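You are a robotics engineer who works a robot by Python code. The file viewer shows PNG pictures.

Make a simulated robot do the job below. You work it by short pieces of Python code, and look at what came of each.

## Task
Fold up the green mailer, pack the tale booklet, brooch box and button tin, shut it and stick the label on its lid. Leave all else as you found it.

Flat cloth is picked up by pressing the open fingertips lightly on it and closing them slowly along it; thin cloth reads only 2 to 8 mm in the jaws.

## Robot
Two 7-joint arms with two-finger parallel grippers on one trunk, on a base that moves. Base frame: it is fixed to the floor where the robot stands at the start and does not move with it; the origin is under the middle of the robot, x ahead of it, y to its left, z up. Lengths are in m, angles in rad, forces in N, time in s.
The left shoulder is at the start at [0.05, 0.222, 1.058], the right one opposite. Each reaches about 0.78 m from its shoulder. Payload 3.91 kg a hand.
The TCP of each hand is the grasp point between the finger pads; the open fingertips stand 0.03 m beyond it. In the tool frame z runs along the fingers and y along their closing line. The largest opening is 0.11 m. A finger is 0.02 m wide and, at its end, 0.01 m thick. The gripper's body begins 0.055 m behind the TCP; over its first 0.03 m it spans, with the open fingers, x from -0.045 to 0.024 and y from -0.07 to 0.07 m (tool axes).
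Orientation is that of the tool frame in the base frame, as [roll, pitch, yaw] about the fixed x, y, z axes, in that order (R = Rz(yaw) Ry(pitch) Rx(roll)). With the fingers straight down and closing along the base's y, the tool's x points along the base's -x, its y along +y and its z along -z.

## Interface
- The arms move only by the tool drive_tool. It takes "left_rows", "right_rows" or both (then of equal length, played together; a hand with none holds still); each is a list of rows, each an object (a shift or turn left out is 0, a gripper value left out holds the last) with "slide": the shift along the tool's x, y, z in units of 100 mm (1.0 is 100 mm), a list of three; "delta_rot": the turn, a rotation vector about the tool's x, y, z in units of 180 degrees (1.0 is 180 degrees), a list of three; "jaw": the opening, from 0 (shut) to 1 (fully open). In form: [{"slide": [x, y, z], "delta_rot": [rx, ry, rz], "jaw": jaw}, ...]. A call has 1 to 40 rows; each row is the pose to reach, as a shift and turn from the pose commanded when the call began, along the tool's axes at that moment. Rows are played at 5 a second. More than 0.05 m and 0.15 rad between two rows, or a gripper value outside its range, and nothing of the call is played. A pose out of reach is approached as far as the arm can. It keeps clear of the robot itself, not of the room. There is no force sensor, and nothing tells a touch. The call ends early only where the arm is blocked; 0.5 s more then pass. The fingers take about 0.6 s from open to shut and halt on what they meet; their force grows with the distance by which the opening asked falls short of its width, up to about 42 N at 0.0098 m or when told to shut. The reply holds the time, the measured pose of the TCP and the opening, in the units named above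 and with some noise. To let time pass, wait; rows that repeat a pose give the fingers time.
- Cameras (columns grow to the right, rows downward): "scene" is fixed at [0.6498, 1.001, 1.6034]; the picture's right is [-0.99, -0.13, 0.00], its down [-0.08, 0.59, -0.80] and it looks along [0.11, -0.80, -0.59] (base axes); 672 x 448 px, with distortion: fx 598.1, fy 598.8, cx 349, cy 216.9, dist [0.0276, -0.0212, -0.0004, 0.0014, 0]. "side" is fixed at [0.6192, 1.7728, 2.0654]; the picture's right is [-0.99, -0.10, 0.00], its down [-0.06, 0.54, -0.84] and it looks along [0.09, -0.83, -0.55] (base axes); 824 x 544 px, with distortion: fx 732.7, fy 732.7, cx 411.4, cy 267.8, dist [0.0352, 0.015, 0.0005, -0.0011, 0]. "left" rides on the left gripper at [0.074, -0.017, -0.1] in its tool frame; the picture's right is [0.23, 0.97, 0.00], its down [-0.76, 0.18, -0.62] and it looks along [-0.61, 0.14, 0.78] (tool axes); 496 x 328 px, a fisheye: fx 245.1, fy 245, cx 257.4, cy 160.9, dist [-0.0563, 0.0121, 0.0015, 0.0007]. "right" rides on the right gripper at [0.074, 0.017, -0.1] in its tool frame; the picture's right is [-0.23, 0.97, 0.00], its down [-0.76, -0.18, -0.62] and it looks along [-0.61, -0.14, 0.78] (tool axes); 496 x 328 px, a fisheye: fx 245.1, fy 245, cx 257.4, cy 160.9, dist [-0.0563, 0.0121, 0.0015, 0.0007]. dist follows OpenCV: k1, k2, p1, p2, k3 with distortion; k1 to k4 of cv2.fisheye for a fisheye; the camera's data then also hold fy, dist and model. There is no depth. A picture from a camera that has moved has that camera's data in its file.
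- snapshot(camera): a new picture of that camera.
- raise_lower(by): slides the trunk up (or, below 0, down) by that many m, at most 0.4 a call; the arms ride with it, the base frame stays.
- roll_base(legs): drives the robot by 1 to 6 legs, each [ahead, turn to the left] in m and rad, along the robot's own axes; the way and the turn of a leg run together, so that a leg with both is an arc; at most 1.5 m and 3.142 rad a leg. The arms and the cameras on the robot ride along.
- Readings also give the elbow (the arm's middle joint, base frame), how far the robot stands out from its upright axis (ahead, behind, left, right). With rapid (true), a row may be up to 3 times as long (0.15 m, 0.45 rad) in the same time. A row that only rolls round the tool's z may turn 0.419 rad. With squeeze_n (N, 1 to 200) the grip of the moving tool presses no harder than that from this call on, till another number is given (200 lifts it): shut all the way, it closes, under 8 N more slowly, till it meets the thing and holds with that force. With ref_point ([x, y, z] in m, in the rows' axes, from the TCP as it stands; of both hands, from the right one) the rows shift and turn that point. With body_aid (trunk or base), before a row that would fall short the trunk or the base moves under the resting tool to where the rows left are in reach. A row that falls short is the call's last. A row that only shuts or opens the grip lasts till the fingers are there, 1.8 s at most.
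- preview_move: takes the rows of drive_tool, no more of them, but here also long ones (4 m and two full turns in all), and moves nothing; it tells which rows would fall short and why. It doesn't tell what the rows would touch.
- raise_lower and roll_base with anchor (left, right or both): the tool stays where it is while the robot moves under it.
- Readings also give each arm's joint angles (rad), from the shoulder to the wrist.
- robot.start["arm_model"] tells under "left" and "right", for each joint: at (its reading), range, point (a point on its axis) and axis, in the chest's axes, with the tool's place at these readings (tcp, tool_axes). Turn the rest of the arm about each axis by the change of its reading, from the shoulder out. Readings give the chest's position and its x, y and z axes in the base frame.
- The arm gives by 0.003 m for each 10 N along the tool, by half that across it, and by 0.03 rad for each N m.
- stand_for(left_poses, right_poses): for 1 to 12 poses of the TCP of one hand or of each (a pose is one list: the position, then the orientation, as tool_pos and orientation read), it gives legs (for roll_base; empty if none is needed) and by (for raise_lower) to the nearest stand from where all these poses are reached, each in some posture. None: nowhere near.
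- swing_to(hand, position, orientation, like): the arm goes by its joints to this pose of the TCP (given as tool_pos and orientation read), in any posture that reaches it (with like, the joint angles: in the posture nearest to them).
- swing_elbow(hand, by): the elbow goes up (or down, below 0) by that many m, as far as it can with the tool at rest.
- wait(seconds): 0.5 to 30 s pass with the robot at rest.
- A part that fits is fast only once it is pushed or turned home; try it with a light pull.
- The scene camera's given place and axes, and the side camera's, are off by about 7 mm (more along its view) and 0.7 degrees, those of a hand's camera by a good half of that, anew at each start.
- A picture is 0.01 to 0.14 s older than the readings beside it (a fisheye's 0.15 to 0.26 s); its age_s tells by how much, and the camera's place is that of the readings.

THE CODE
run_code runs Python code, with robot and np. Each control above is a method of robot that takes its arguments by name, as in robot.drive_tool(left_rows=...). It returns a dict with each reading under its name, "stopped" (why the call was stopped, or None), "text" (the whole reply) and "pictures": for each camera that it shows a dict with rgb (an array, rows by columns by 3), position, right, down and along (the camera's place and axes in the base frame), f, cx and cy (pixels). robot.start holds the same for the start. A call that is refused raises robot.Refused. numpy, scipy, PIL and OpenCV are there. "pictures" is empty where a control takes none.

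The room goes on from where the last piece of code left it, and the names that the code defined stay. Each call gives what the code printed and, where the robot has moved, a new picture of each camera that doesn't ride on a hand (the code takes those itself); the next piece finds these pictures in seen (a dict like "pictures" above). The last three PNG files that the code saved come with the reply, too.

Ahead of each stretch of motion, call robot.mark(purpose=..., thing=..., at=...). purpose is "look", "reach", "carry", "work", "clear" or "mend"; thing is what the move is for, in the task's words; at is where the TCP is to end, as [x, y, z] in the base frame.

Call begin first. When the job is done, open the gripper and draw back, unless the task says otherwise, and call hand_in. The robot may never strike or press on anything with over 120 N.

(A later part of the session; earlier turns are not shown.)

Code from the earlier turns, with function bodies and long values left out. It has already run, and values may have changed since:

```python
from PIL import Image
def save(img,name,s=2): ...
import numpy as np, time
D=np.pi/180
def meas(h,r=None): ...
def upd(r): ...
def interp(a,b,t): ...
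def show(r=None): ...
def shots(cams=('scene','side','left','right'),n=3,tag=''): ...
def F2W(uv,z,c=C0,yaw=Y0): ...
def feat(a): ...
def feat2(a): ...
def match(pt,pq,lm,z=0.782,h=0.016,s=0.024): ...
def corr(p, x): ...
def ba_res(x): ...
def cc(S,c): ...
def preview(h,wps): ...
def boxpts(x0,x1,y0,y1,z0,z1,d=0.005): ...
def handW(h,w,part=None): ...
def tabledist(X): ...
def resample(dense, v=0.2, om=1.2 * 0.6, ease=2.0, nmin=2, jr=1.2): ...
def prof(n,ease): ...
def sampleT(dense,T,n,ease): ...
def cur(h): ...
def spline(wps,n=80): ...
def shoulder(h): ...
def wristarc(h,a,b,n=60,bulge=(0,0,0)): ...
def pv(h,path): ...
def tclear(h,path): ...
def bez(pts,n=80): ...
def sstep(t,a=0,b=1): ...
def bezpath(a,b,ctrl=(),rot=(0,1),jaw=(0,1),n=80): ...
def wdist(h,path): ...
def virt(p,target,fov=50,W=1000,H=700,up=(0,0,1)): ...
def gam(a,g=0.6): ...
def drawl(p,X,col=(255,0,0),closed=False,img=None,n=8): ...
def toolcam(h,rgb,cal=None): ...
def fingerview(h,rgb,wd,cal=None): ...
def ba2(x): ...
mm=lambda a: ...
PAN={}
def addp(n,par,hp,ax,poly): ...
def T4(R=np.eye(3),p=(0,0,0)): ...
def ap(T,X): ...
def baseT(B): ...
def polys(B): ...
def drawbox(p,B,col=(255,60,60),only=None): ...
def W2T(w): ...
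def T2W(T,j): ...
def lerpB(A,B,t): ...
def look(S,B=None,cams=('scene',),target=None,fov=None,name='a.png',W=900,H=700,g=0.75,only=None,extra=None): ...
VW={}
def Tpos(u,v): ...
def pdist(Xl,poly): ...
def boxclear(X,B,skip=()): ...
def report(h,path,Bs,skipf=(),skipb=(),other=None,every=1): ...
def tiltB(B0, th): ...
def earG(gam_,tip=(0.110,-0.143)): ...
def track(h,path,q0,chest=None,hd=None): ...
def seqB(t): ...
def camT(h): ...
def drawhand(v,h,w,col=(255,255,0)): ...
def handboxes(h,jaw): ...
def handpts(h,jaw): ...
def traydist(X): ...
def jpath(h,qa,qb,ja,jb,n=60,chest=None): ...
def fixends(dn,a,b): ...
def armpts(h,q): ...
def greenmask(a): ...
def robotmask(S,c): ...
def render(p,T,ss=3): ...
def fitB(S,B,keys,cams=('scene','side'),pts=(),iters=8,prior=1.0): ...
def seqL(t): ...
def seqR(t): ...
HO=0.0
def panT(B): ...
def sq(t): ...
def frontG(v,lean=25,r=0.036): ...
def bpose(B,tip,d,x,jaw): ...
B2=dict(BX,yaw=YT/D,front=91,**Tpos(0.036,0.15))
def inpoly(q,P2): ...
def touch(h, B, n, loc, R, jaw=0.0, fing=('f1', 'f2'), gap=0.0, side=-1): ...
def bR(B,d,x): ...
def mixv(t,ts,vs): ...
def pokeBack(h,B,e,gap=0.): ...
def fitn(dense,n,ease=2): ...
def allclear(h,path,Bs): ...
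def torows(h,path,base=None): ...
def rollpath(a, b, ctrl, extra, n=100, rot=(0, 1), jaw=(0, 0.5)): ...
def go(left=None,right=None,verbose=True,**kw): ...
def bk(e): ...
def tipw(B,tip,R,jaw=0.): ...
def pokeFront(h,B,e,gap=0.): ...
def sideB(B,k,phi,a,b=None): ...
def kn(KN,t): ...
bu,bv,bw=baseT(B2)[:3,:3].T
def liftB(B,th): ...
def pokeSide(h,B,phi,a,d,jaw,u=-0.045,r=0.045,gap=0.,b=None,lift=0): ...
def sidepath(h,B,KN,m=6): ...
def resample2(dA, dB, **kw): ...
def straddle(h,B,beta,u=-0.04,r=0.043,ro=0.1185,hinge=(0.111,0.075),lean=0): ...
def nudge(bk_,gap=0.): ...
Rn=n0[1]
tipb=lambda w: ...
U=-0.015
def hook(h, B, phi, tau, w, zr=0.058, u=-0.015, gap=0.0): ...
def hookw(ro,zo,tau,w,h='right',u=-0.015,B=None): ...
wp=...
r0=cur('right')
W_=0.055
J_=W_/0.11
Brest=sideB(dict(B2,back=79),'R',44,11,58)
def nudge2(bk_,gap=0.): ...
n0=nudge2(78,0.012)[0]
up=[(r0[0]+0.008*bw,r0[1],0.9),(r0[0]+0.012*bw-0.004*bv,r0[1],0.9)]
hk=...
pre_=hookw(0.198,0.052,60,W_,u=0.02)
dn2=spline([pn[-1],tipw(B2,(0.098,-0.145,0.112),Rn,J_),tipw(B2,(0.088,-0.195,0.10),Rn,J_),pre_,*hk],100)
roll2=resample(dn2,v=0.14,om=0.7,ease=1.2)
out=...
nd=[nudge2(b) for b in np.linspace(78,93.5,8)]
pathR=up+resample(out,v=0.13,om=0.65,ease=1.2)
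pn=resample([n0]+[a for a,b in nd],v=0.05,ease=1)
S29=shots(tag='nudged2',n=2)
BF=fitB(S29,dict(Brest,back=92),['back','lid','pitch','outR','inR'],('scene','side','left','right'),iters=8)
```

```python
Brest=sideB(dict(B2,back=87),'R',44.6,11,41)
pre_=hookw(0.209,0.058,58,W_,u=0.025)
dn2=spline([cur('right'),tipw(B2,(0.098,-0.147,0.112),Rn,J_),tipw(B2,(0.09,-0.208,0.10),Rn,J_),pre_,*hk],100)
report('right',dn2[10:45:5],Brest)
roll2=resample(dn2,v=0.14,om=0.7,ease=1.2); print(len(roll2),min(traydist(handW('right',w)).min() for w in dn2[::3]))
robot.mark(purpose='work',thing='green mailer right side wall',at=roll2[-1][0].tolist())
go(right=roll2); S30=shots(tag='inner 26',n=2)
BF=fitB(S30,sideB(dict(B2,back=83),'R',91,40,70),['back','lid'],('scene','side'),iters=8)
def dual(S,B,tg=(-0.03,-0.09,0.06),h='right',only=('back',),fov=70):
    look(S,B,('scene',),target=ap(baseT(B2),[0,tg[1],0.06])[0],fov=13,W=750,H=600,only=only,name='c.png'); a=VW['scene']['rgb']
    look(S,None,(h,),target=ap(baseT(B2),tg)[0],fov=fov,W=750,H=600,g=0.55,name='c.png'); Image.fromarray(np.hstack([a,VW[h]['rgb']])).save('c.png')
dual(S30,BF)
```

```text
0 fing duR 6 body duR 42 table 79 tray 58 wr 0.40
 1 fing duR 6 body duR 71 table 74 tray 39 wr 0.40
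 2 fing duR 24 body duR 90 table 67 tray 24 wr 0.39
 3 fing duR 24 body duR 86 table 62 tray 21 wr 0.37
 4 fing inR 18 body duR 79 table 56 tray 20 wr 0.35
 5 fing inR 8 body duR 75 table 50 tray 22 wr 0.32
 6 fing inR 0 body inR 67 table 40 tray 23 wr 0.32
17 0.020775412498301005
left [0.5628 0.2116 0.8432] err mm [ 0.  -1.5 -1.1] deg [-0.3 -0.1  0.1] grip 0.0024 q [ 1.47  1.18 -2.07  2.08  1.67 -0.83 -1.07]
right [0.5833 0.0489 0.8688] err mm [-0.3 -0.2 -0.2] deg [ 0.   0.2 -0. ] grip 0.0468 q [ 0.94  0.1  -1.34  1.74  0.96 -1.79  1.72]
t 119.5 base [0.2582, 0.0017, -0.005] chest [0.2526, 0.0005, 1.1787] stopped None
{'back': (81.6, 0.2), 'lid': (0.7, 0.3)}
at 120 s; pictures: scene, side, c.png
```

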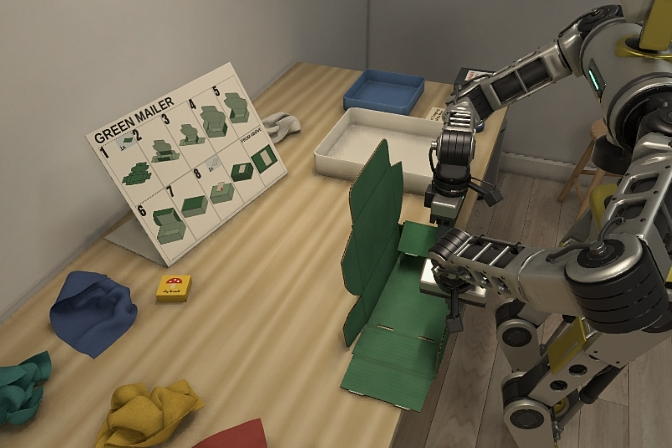

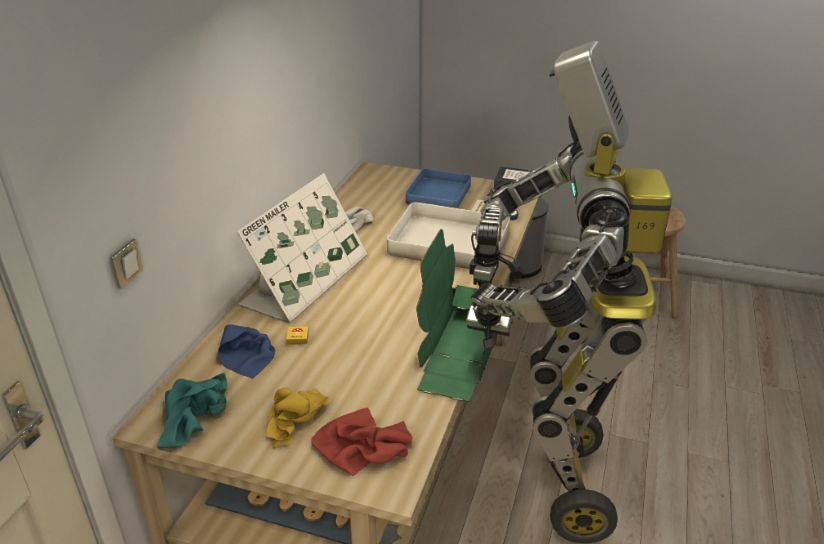

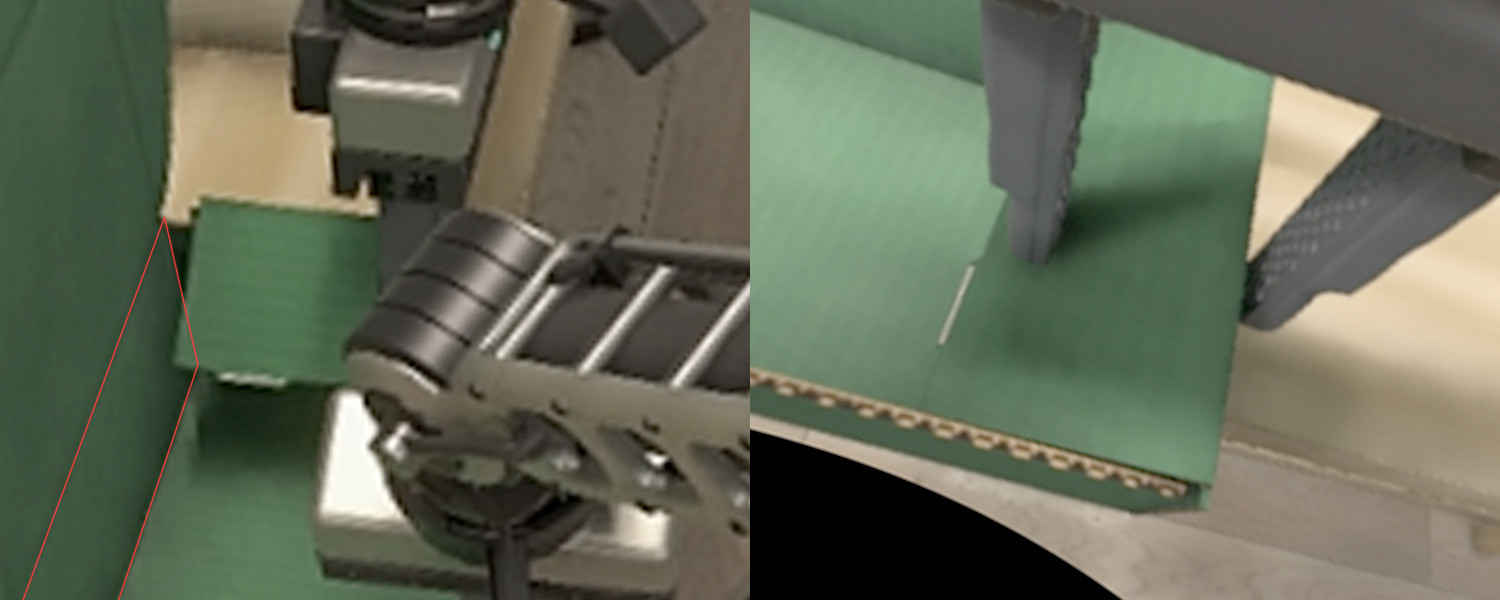

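```python
pathR=[straddle('right',B2,b,u=U,ro=0.1172) for b in(32,39,45,50)]
go(right=pathR,squeeze_n=20); S31=shots(tag='inner 50',n=2)
BF=fitB(S31,sideB(dict(B2,back=83),'R',91,50,85),['back','lid'],('scene','side'),iters=8); print(pathR[-1][2]*0.11)
dual(S31,BF,tg=(-0.05,-0.1,0.06),fov=55)
```

```text
left [0.5626 0.2117 0.8431] err mm [-0.2 -1.4 -1.2] deg [-0.3 -0.1  0.1] grip 0.0024 q [ 1.47  1.18 -2.07  2.08  1.66 -0.83 -1.07]
right [0.5812 0.0455 0.8542] err mm [-1.3  1.3 -0.3] deg [ 0.1 -0.  -0. ] grip 0.035 q [ 0.92  0.12 -1.36  1.74  0.94 -1.76  1.71]
t 120.7 base [0.2582, 0.0018, -0.005] chest [0.2527, 0.0007, 1.1787] stopped None
{'back': (81.6, 0.2), 'lid': (0.7, 0.3)}
0.034988933881199655
at 121 s; pictures: scene, side, c.png
```

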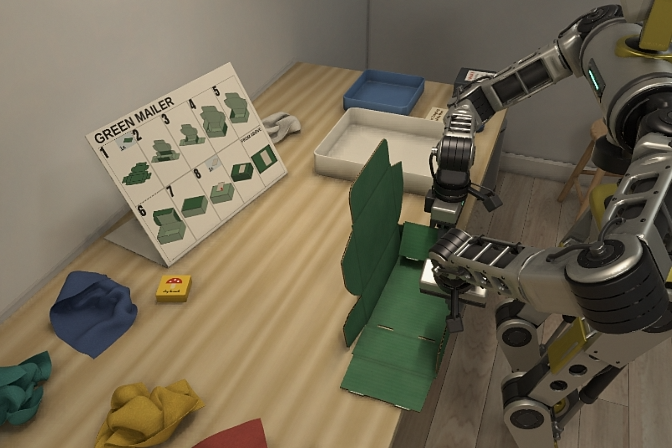

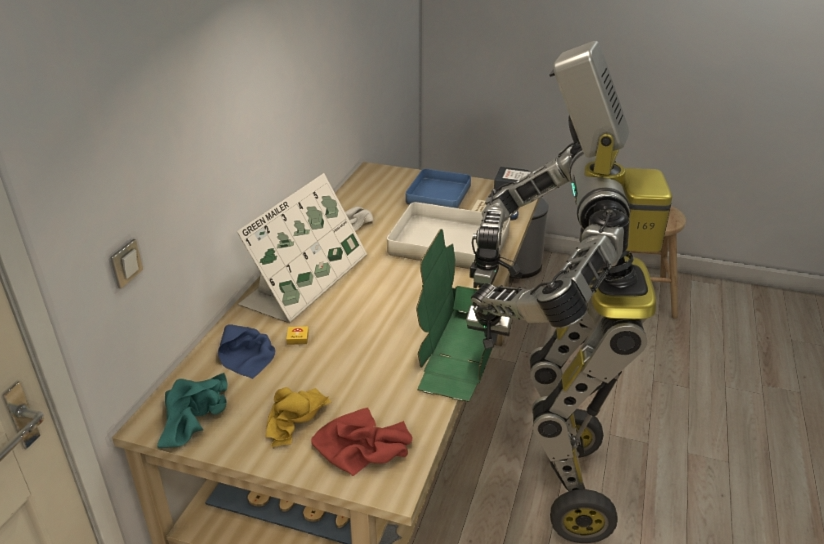

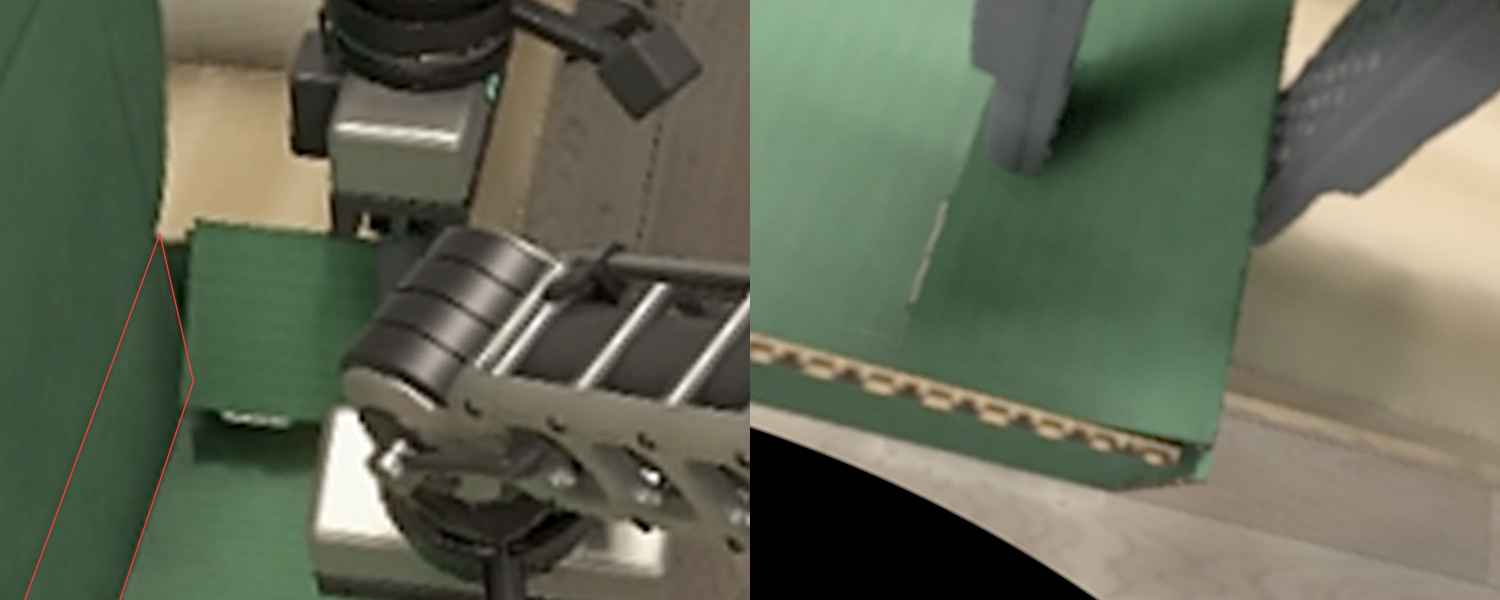

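```python
pathR=[straddle('right',B2,b,u=U,ro=0.1172) for b in(57,64,71,78,84,90)]; pathR+=[pathR[-1][:2]+(0.03,)]
go(right=pathR,squeeze_n=25); S32=shots(tag='inner 90',n=2)
BF=fitB(S32,sideB(dict(B2,back=83),'R',90,90,90),['back','lid'],('scene','side'),iters=8)
dual(S32,BF,tg=(-0.04,-0.1,0.04),fov=55); save(S32['left']['rgb'],'b.png',2)
```

```text
left [0.5628 0.209  0.8438] err mm [ 0.  -4.1 -0.5] deg [-0.2 -0.3 -0.2] grip 0.0024 q [ 1.47  1.18 -2.07  2.08  1.66 -0.82 -1.06]
right [0.581  0.0364 0.8495] err mm [1.6 5.5 6. ] deg [ 1.2 -0.3 -0.1] grip 0.0231 q [ 0.91  0.16 -1.38  1.78  0.93 -1.73  1.72]
t 122.6 base [0.2582, 0.0017, -0.005] chest [0.2525, 0.0007, 1.1785] stopped None
{'back': (84.3, 0.2), 'lid': (-1.0, 0.3)}
at 125 s; pictures: scene, side, c.png, b.png
```

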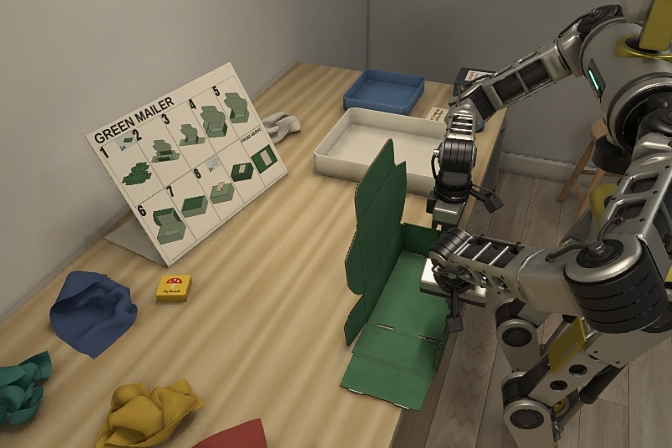

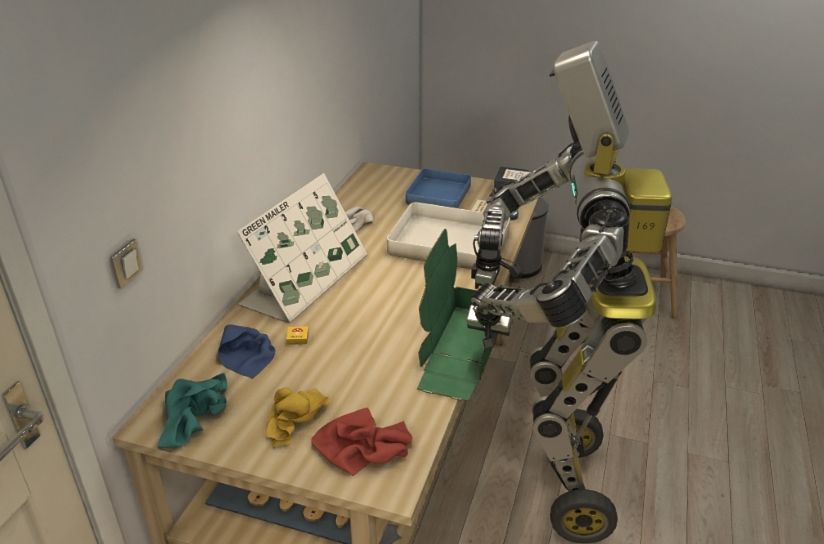

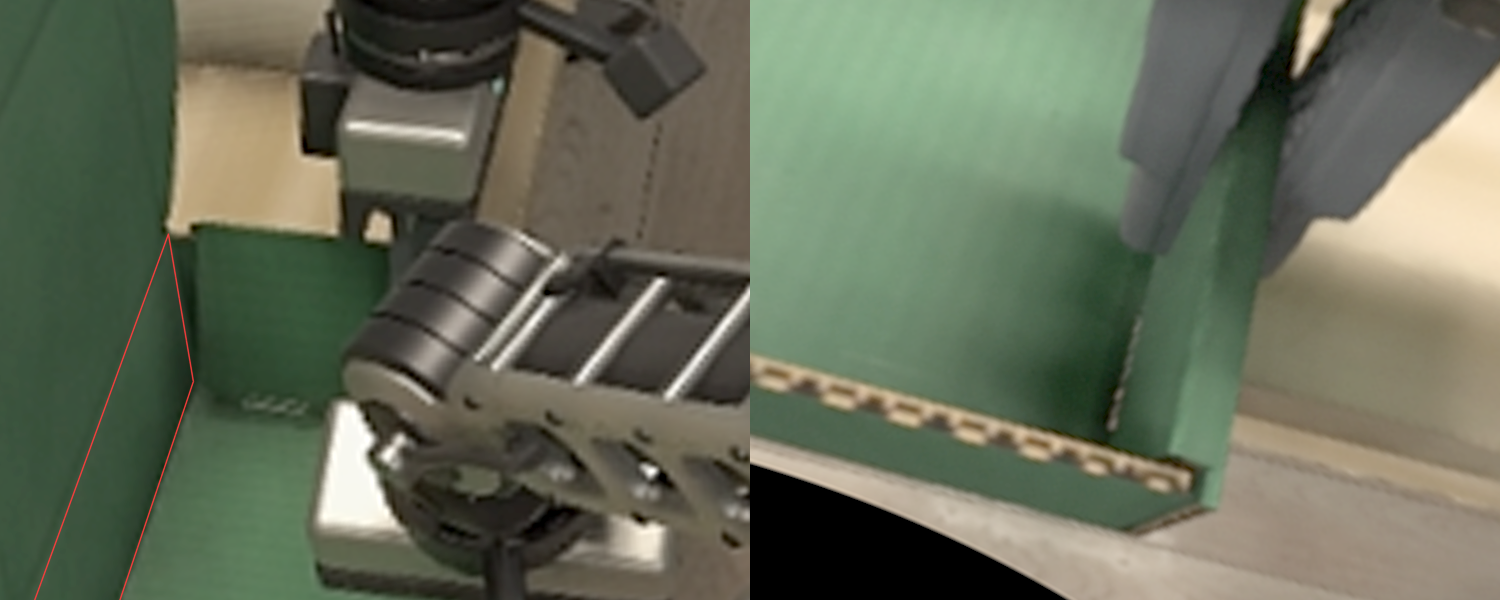

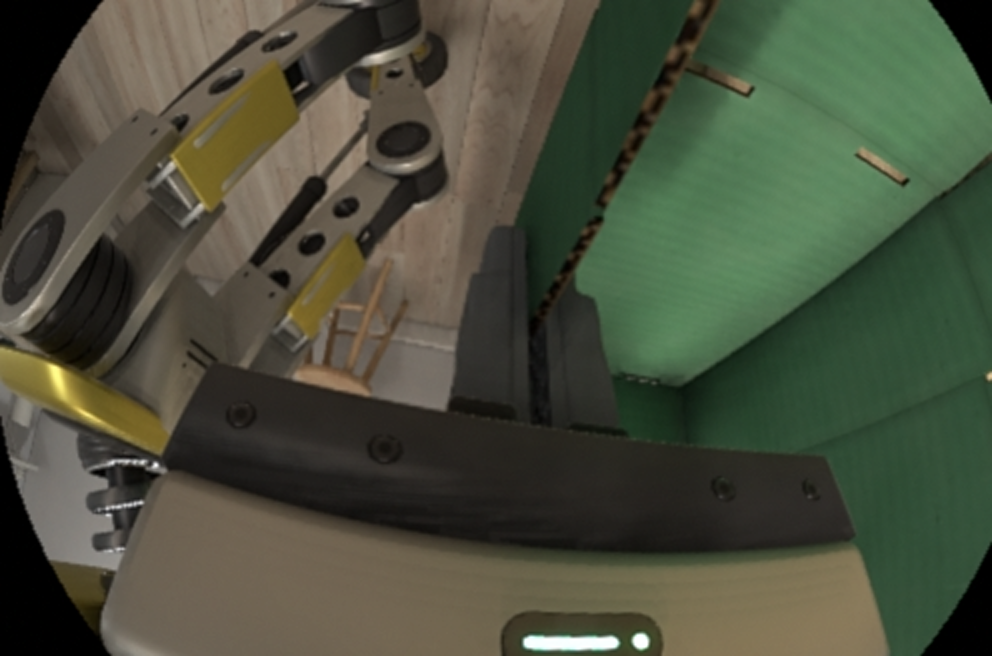

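```python
r0=cur('right')
pathR=[(r0[0]+0.004*bw+0.001*bv,r0[1],0.03),(r0[0]+0.008*bw+0.002*bv,r0[1],0.0),(r0[0]+0.008*bw+0.002*bv,r0[1],0.0)]
go(right=pathR,squeeze_n=200); S33=shots(tag='inner lock',n=2)
BF=fitB(S33,sideB(dict(B2,back=84),'R',90,90,90),['back','lid'],('scene','side'),iters=8)
dual(S33,BF,tg=(-0.04,-0.1,0.04),fov=55)
```

```text
left [0.5625 0.212  0.8469] err mm [-0.3 -1.1  2.6] deg [-1.3 -0.2 -0.1] grip 0.0028 q [ 1.47  1.19 -2.06  2.08  1.69 -0.82 -1.1 ]
right [0.5786 0.0323 0.8492] err mm [-1.2 -0.6 -2.3] deg [-1.1  0.  -0.3] grip 0.0083 q [ 0.92  0.15 -1.38  1.76  0.94 -1.76  1.72]
t 125.9 base [0.2582, 0.0018, -0.005] chest [0.2529, 0.0006, 1.1786] stopped None
{'back': (84.0, 0.2), 'lid': (0.1, 0.3)}
at 126 s; pictures: scene, side, c.png
```

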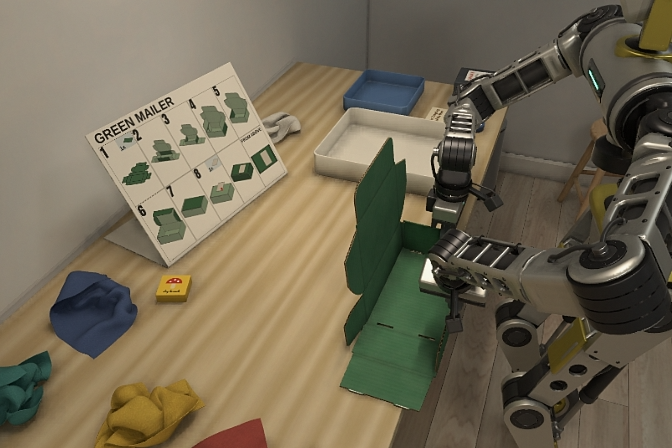

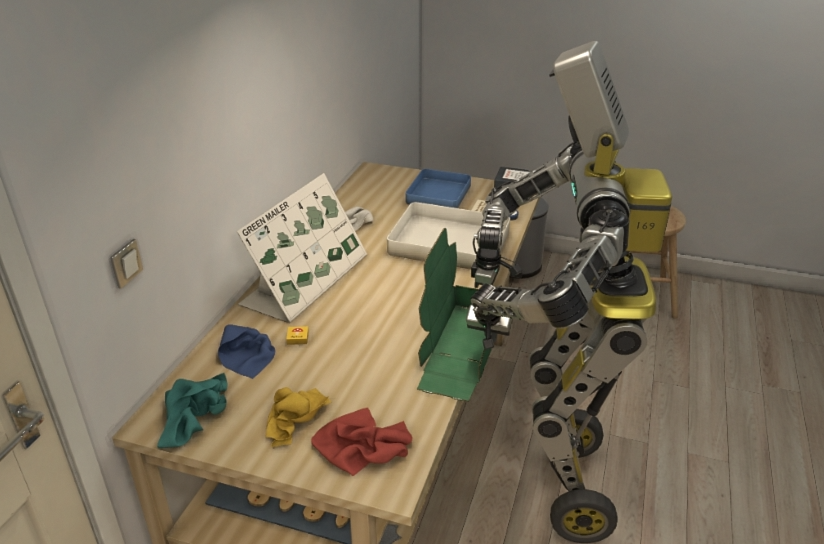

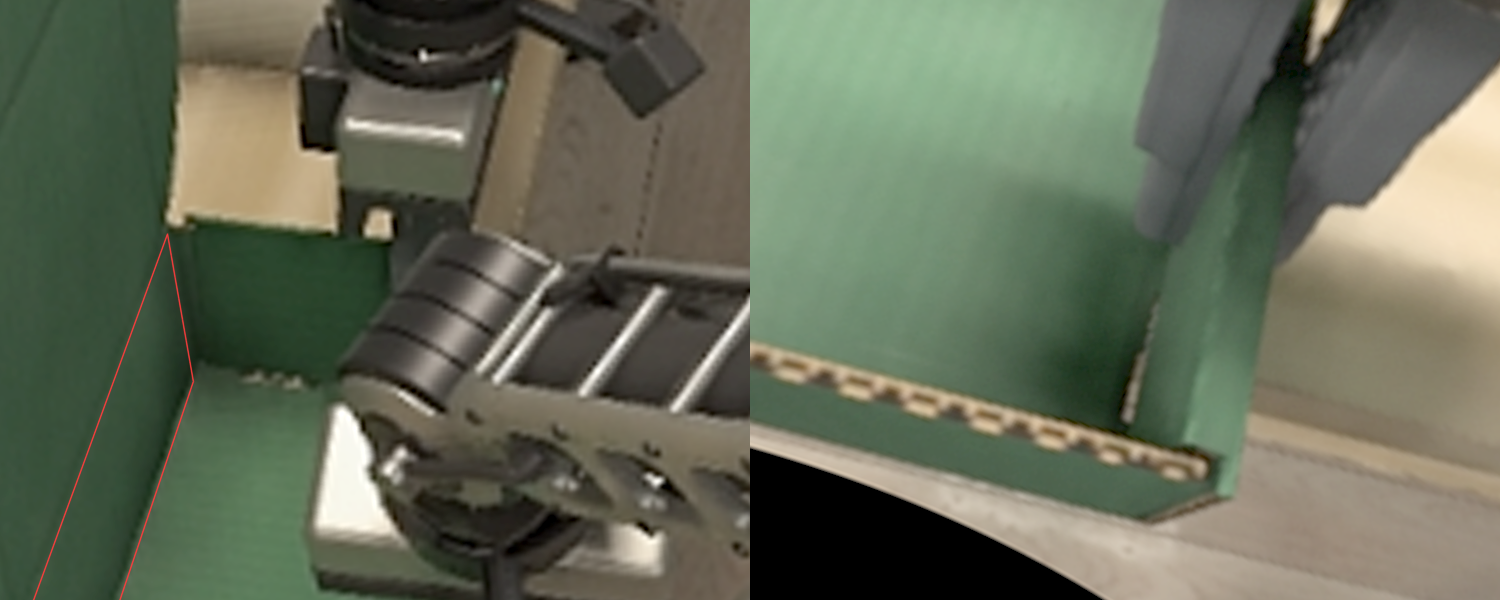

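```python
r0=cur('right'); r1=(r0[0]-0.007*bw,r0[1],0.)
robot.mark(purpose='work',thing='green mailer right side wall',at=r1[0].tolist())
go(right=[(r0[0]-0.004*bw,r0[1],0.),r1,r1]); S34=shots(tag='set down',n=2)
go(right=[r1[:2]+(0.13,),r1[:2]+(0.26,),r1[:2]+(0.26,)]); S35=shots(tag='lock test',n=2)
BF=fitB(S35,sideB(dict(B2,back=84),'R',90,90,90),['back','lid','outR'],('scene','side'),iters=8)
dual(S35,BF,tg=(-0.04,-0.1,0.04),fov=55,only=('back','base'))
ims=[]
for S in(S34,S35): look(S,None,('left',),target=ap(baseT(B2),[0.04,-0.11,0.02])[0],fov=25,W=600,H=400,g=0.5,name='b.png'); ims.append(VW['left']['rgb'])
Image.fromarray(np.hstack(ims)).save('b.png')
```

```text
left [0.5627 0.2126 0.8439] err mm [-0.1 -0.5 -0.4] deg [-0.3 -0.1  0. ] grip 0.0028 q [ 1.47  1.18 -2.07  2.08  1.67 -0.83 -1.07]
right [0.5798 0.0321 0.8433] err mm [-0.  -0.8 -1.2] deg [-0.1  0.   0. ] grip 0.0083 q [ 0.91  0.16 -1.39  1.76  0.93 -1.74  1.71]
t 127.1 base [0.2582, 0.0018, -0.005] chest [0.2528, 0.0006, 1.1786] stopped None
left [0.5624 0.2121 0.8437] err mm [-0.4 -1.  -0.6] deg [-0.3 -0.2 -0. ] grip 0.0024 q [ 1.47  1.18 -2.07  2.08  1.67 -0.83 -1.07]
right [0.5794 0.0342 0.844 ] err mm [-0.4  1.3 -0.5] deg [-0.   0.  -0.2] grip 0.0285 q [ 0.91  0.16 -1.38  1.76  0.93 -1.74  1.71]
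t 128.3 base [0.2582, 0.0018, -0.005] chest [0.2527, 0.0005, 1.1786] stopped None
{'back': (84.4, 0.2), 'lid': (0.0, 0.3), 'outR': (90.9, 0.9)}
at 128 s; pictures: scene, side, c.png, b.png
```

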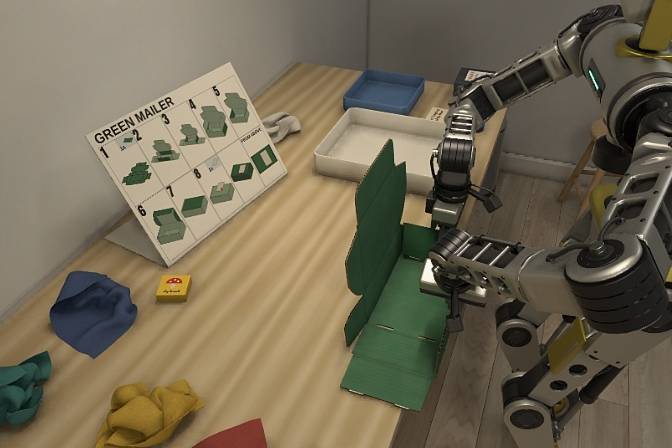

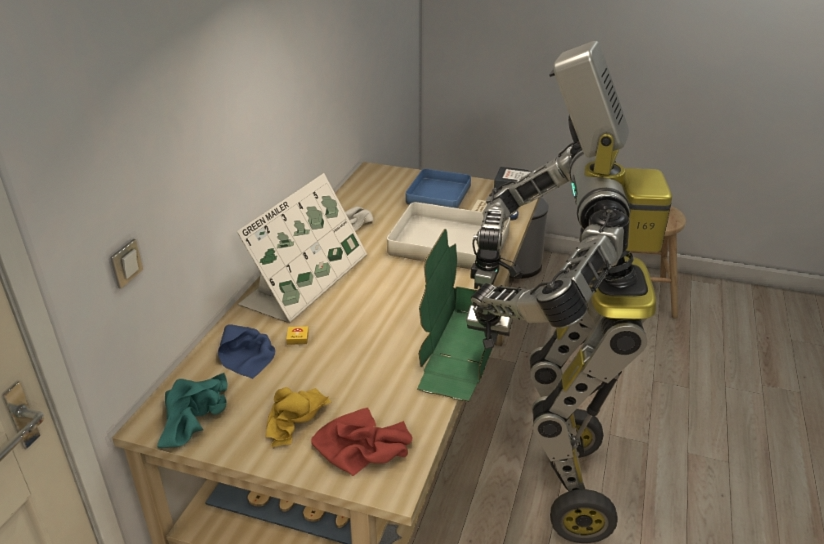

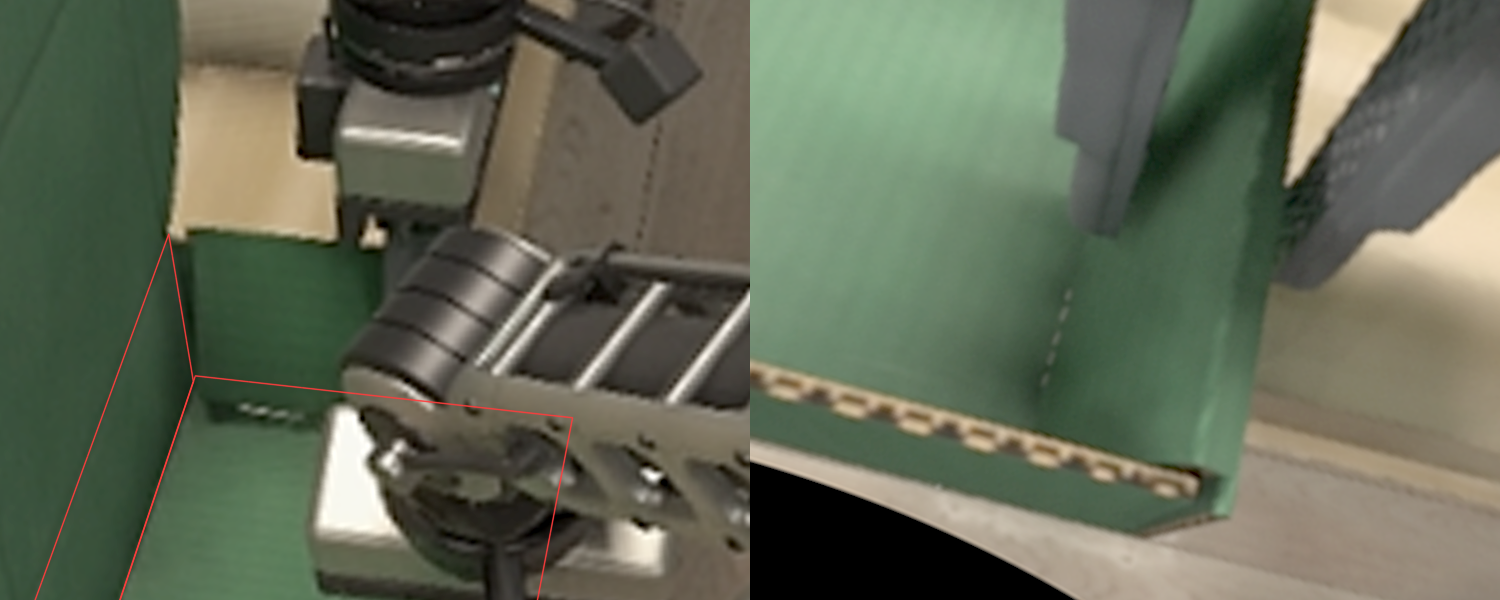

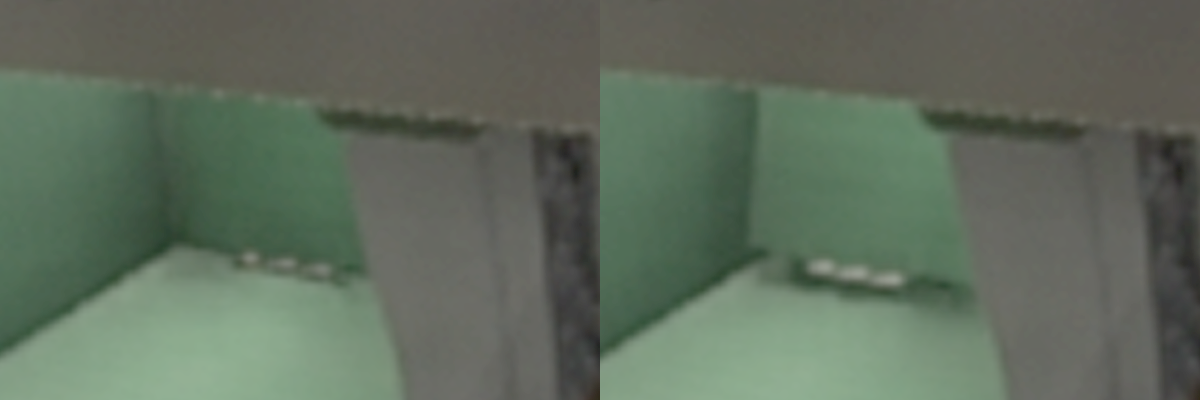

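```python
def lowgrip(h,B,ri,z,w,lean=4,u=-0.015):
    # inner finger's pad tip edge at (ri,z); hand leans toward the box's middle
    s=-1 if h=='right' else 1; t=lean*D
    return tipw(B,(u,s*(ri+w/2*np.cos(t)),z+w/2*np.sin(t)),bR(B,(0,-s*np.sin(t),np.cos(t)),(-1,0,0)),w/0.11)
def rho(h,B=None): return ap(np.linalg.inv(baseT(B or B2)),meas(h)[0]+0.03*meas(h)[1][:,2])[0].round(4)
print('pinched centre was',ap(np.linalg.inv(baseT(B2)),np.array(S34['st']['right_tool_pos']))[0].round(4))
pathR=[lowgrip('right',B2,0.094,0.024,0.029,2),lowgrip('right',B2,0.090,0.017,0.032,4),lowgrip('right',B2,0.090,0.015,0.032,4)]
pathR+=[lowgrip('right',B2,ri,z,w) for ri,z,w in((0.095,0.0145,0.026),(0.100,0.014,0.020),(0.105,0.014,0.014),(0.1075,0.014,0.011))]
pathR[-1]=lowgrip('right',B2,0.1075,0.014,0.0135)[:2]+(0.07,); pathR+=[pathR[-1]]*2
robot.mark(purpose='work',thing='green mailer right side wall',at=pathR[-1][0].tolist())
go(right=pathR,squeeze_n=18); S36=shots(tag='low pinch',n=2); print(rho('right'))
def tabs(Ss,name='b.png'):
    ims=[]
    for S in Ss:
        look(S,None,('left',),target=ap(baseT(B2),[0.04,-0.11,0.02])[0],fov=25,W=500,H=350,g=0.5,name=name); a=VW['left']['rgb']
        look(S,None,('right',),target=ap(baseT(B2),[-0.05,-0.105,0.04])[0],fov=45,W=500,H=350,g=0.5,name=name); b=VW['right']['rgb']
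        look(S,None,('scene',),target=ap(baseT(B2),[0.04,-0.11,0.035])[0],fov=6.5,W=500,H=350,g=0.5,name=name); ims.append(np.hstack([a,b,VW['scene']['rgb']]))
    Image.fromarray(np.vstack(ims)).save(name)
tabs([S34,S36])
```

```text
pinched centre was [-0.0149 -0.1121  0.0618]
left [0.5623 0.2121 0.844 ] err mm [-0.5 -1.  -0.3] deg [-0.6 -0.2 -0.1] grip 0.0024 q [ 1.47  1.19 -2.07  2.08  1.68 -0.82 -1.08]
right [0.5796 0.0327 0.8266] err mm [-0.1  0.6  0.7] deg [ 0.8 -0.3 -0.3] grip 0.0104 q [ 0.89  0.13 -1.41  1.69  0.91 -1.74  1.7 ]
t 130.6 base [0.2582, 0.0018, -0.005] chest [0.2526, 0.0003, 1.1786] stopped None
[-0.0152 -0.1132  0.0151]
at 131 s; pictures: scene, side, b.png
```

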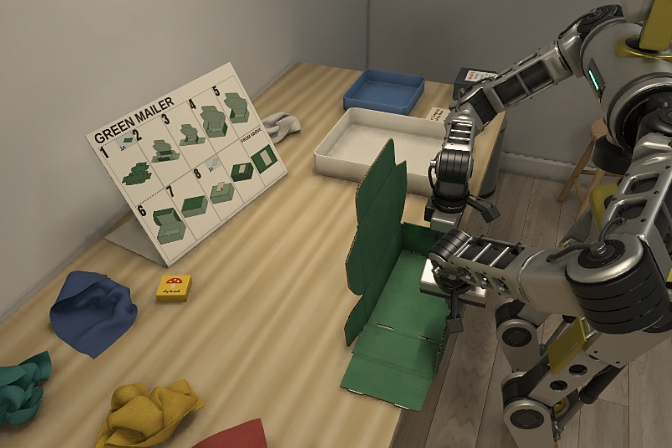

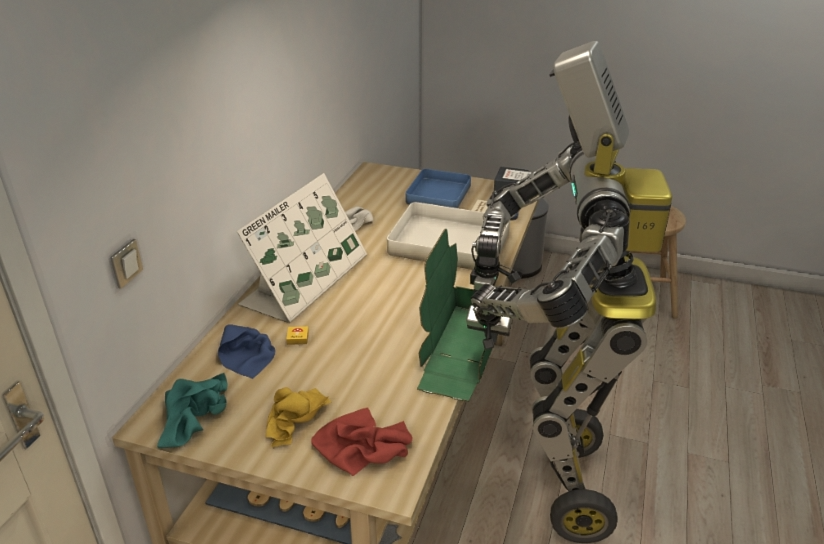

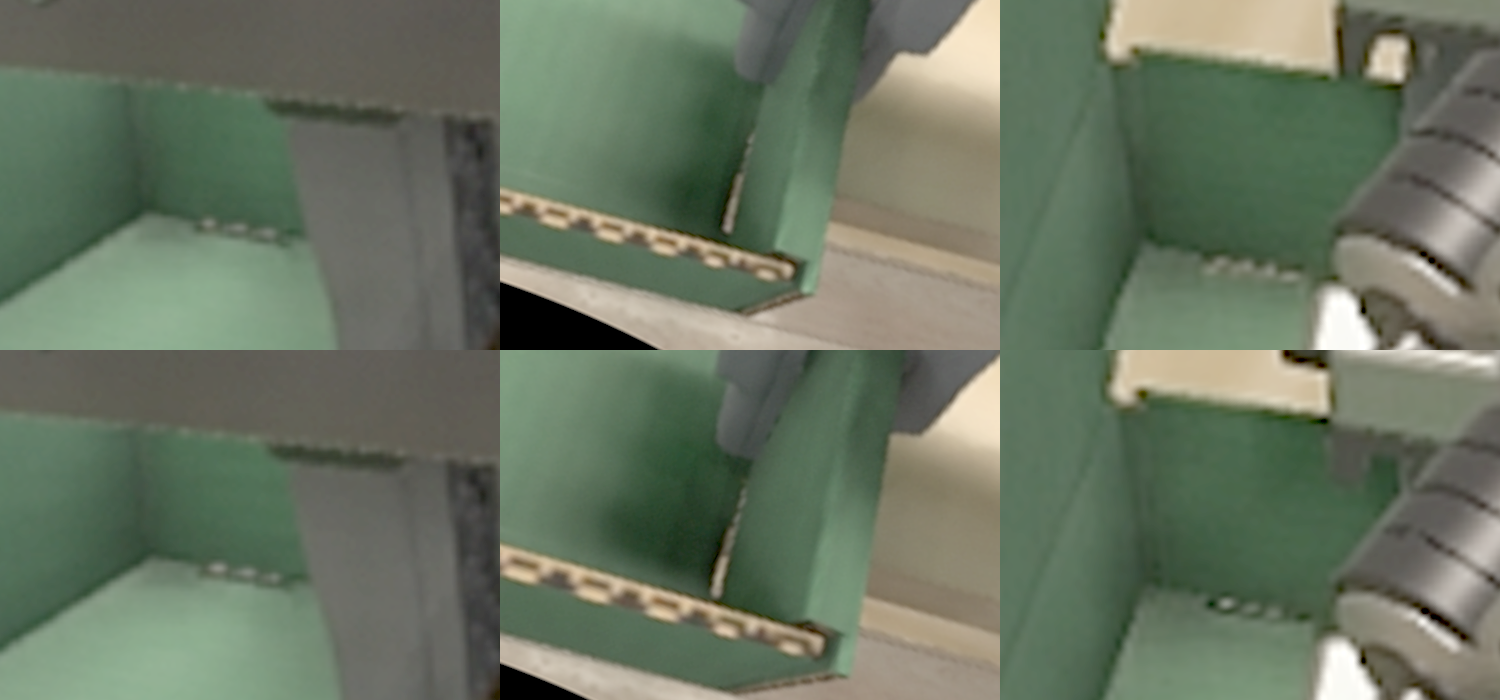

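```python
import inspect
names=['shots','cc','proj','ray','onz','tri','ortho','orthoF','virt','drawl','save','gridcrop','look','dual','tabs','fitB','panT','baseT','ap','polys','lerpB','liftB','tiltB','sideB','cur','meas','sync','show','go','pv','spline','resample','resample2','prof','bezpath','rollpath','jpath','fixends','ik','ikall','track','Rzx','Rzy','Rz','rotm','interp','eul','bR','tipw','touch','pokeBack','pokeFront','pokeSide','sidepath','hook','hookw','straddle','lowgrip','frontG','earG','T2W','W2T','report','allclear','boxclear','traydist','tabledist','tclear','handW','drawhand','rho']
S37=shots(tag='resume')
from PIL import Image
for c in ('scene','left','right'):
    print(c,S37[c]['rgb'].shape)
save(S37['scene']['rgb'],'a.png',2)
save(S37['left']['rgb'],'b.png',2)
save(S37['right']['rgb'],'c.png',2)
```

```text
scene (448, 672, 3)
left (328, 496, 3)
right (328, 496, 3)
at 131 s; pictures: a.png, b.png, c.png
```

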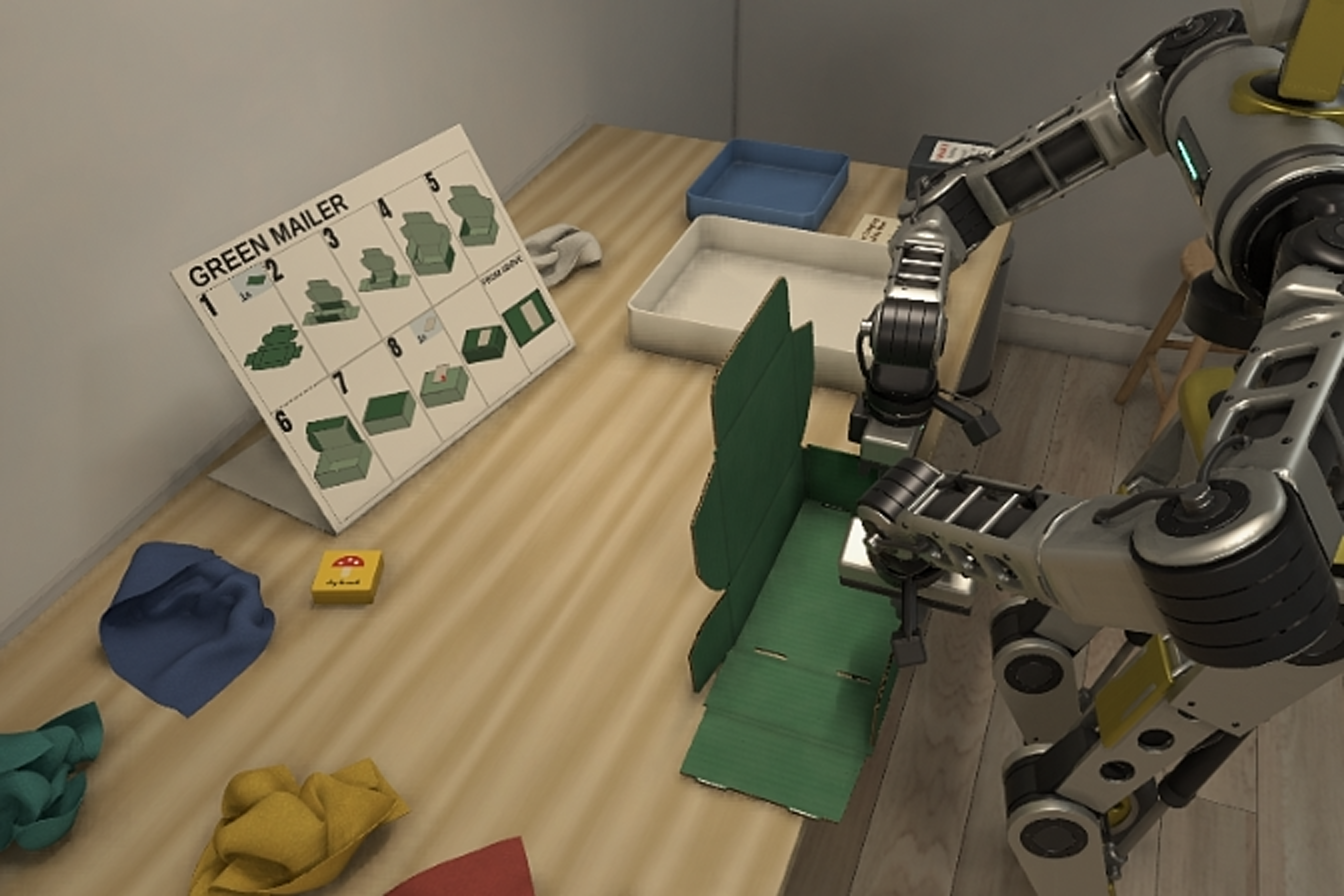

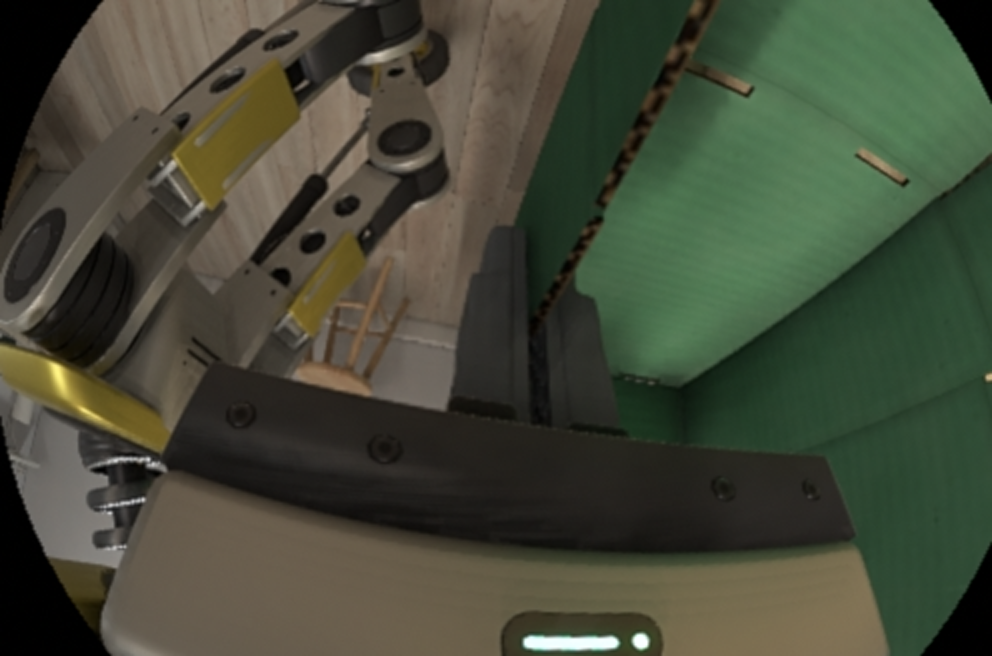

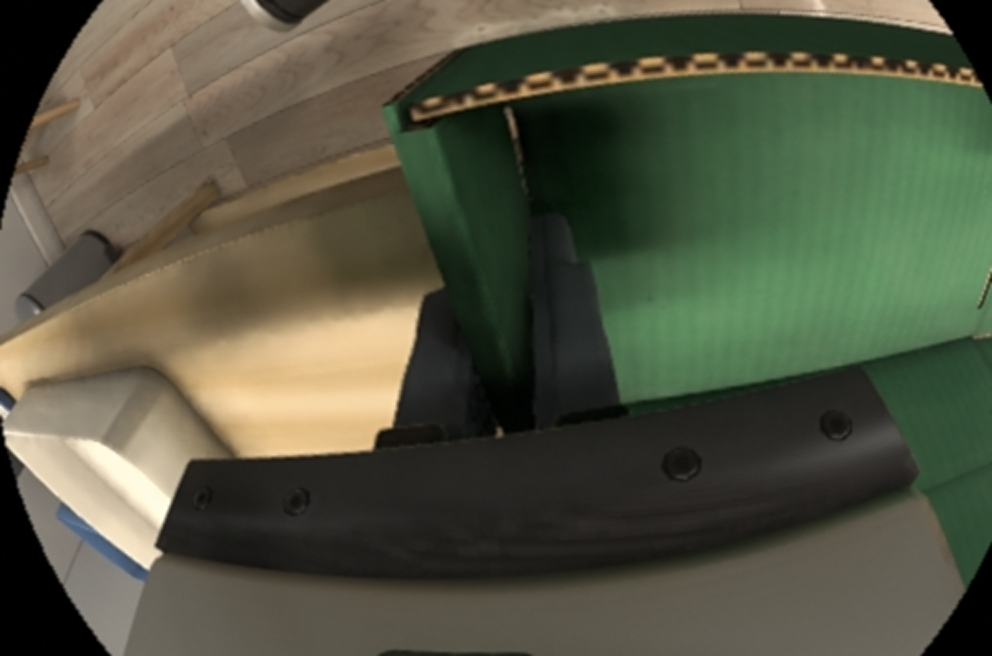

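```python
S37=shots(tag='resume2',n=6)
tabs([S34,S37],'a.png')
look(S37,None,('right',),target=ap(baseT(B2),[-0.05,-0.108,0.035])[0],fov=45,W=1100,H=800,g=0.5,name='b.png')
look(S37,None,('left','scene'),target=ap(baseT(B2),[0.04,-0.108,0.02])[0],fov=None,W=700,H=600,g=0.5,name='c.png')
look(S37,None,('left',),target=ap(baseT(B2),[0.045,-0.108,0.01])[0],fov=16,W=1000,H=700,g=0.6,name='c.png')
print(PAN['inR'],PAN['spR'],PAN['outR'],HO)
show()
```

```text
('spR', array([ 0.   , -0.194,  0.   ]), array([-1.,  0.,  0.]), array([[-0.071, -0.194,  0.   ],
       [-0.068, -0.263,  0.   ],
       [ 0.068, -0.263,  0.   ],
       [ 0.071, -0.194,  0.   ]])) ('outR', array([ 0.   , -0.187,  0.   ]), array([-1.,  0.,  0.]), array([[-0.071, -0.187,  0.   ],
       [-0.071, -0.194,  0.   ],
       [ 0.071, -0.194,  0.   ],
       [ 0.071, -0.187,  0.   ]])) ('base', array([ 0.   , -0.116,  0.   ]), array([-1.,  0.,  0.]), array([[-0.0745, -0.116 ,  0.    ],
       [-0.0745, -0.187 ,  0.    ],
       [ 0.0745, -0.187 ,  0.    ],
       [ 0.0745, -0.116 ,  0.    ]])) 0.0
left [0.5623 0.2121 0.844 ] err mm [-0.5 -1.  -0.3] deg [-0.6 -0.2 -0.1] grip 0.0024 q [ 1.47  1.19 -2.07  2.08  1.68 -0.82 -1.08]
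right [0.5796 0.0327 0.8266] err mm [-0.1  0.6  0.7] deg [ 0.8 -0.3 -0.3] grip 0.0104 q [ 0.89  0.13 -1.41  1.69  0.91 -1.74  1.7 ]
t 130.6 base [0.2582, 0.0018, -0.005] chest [0.2526, 0.0003, 1.1786] stopped None
at 131 s; pictures: a.png, b.png, c.png
```

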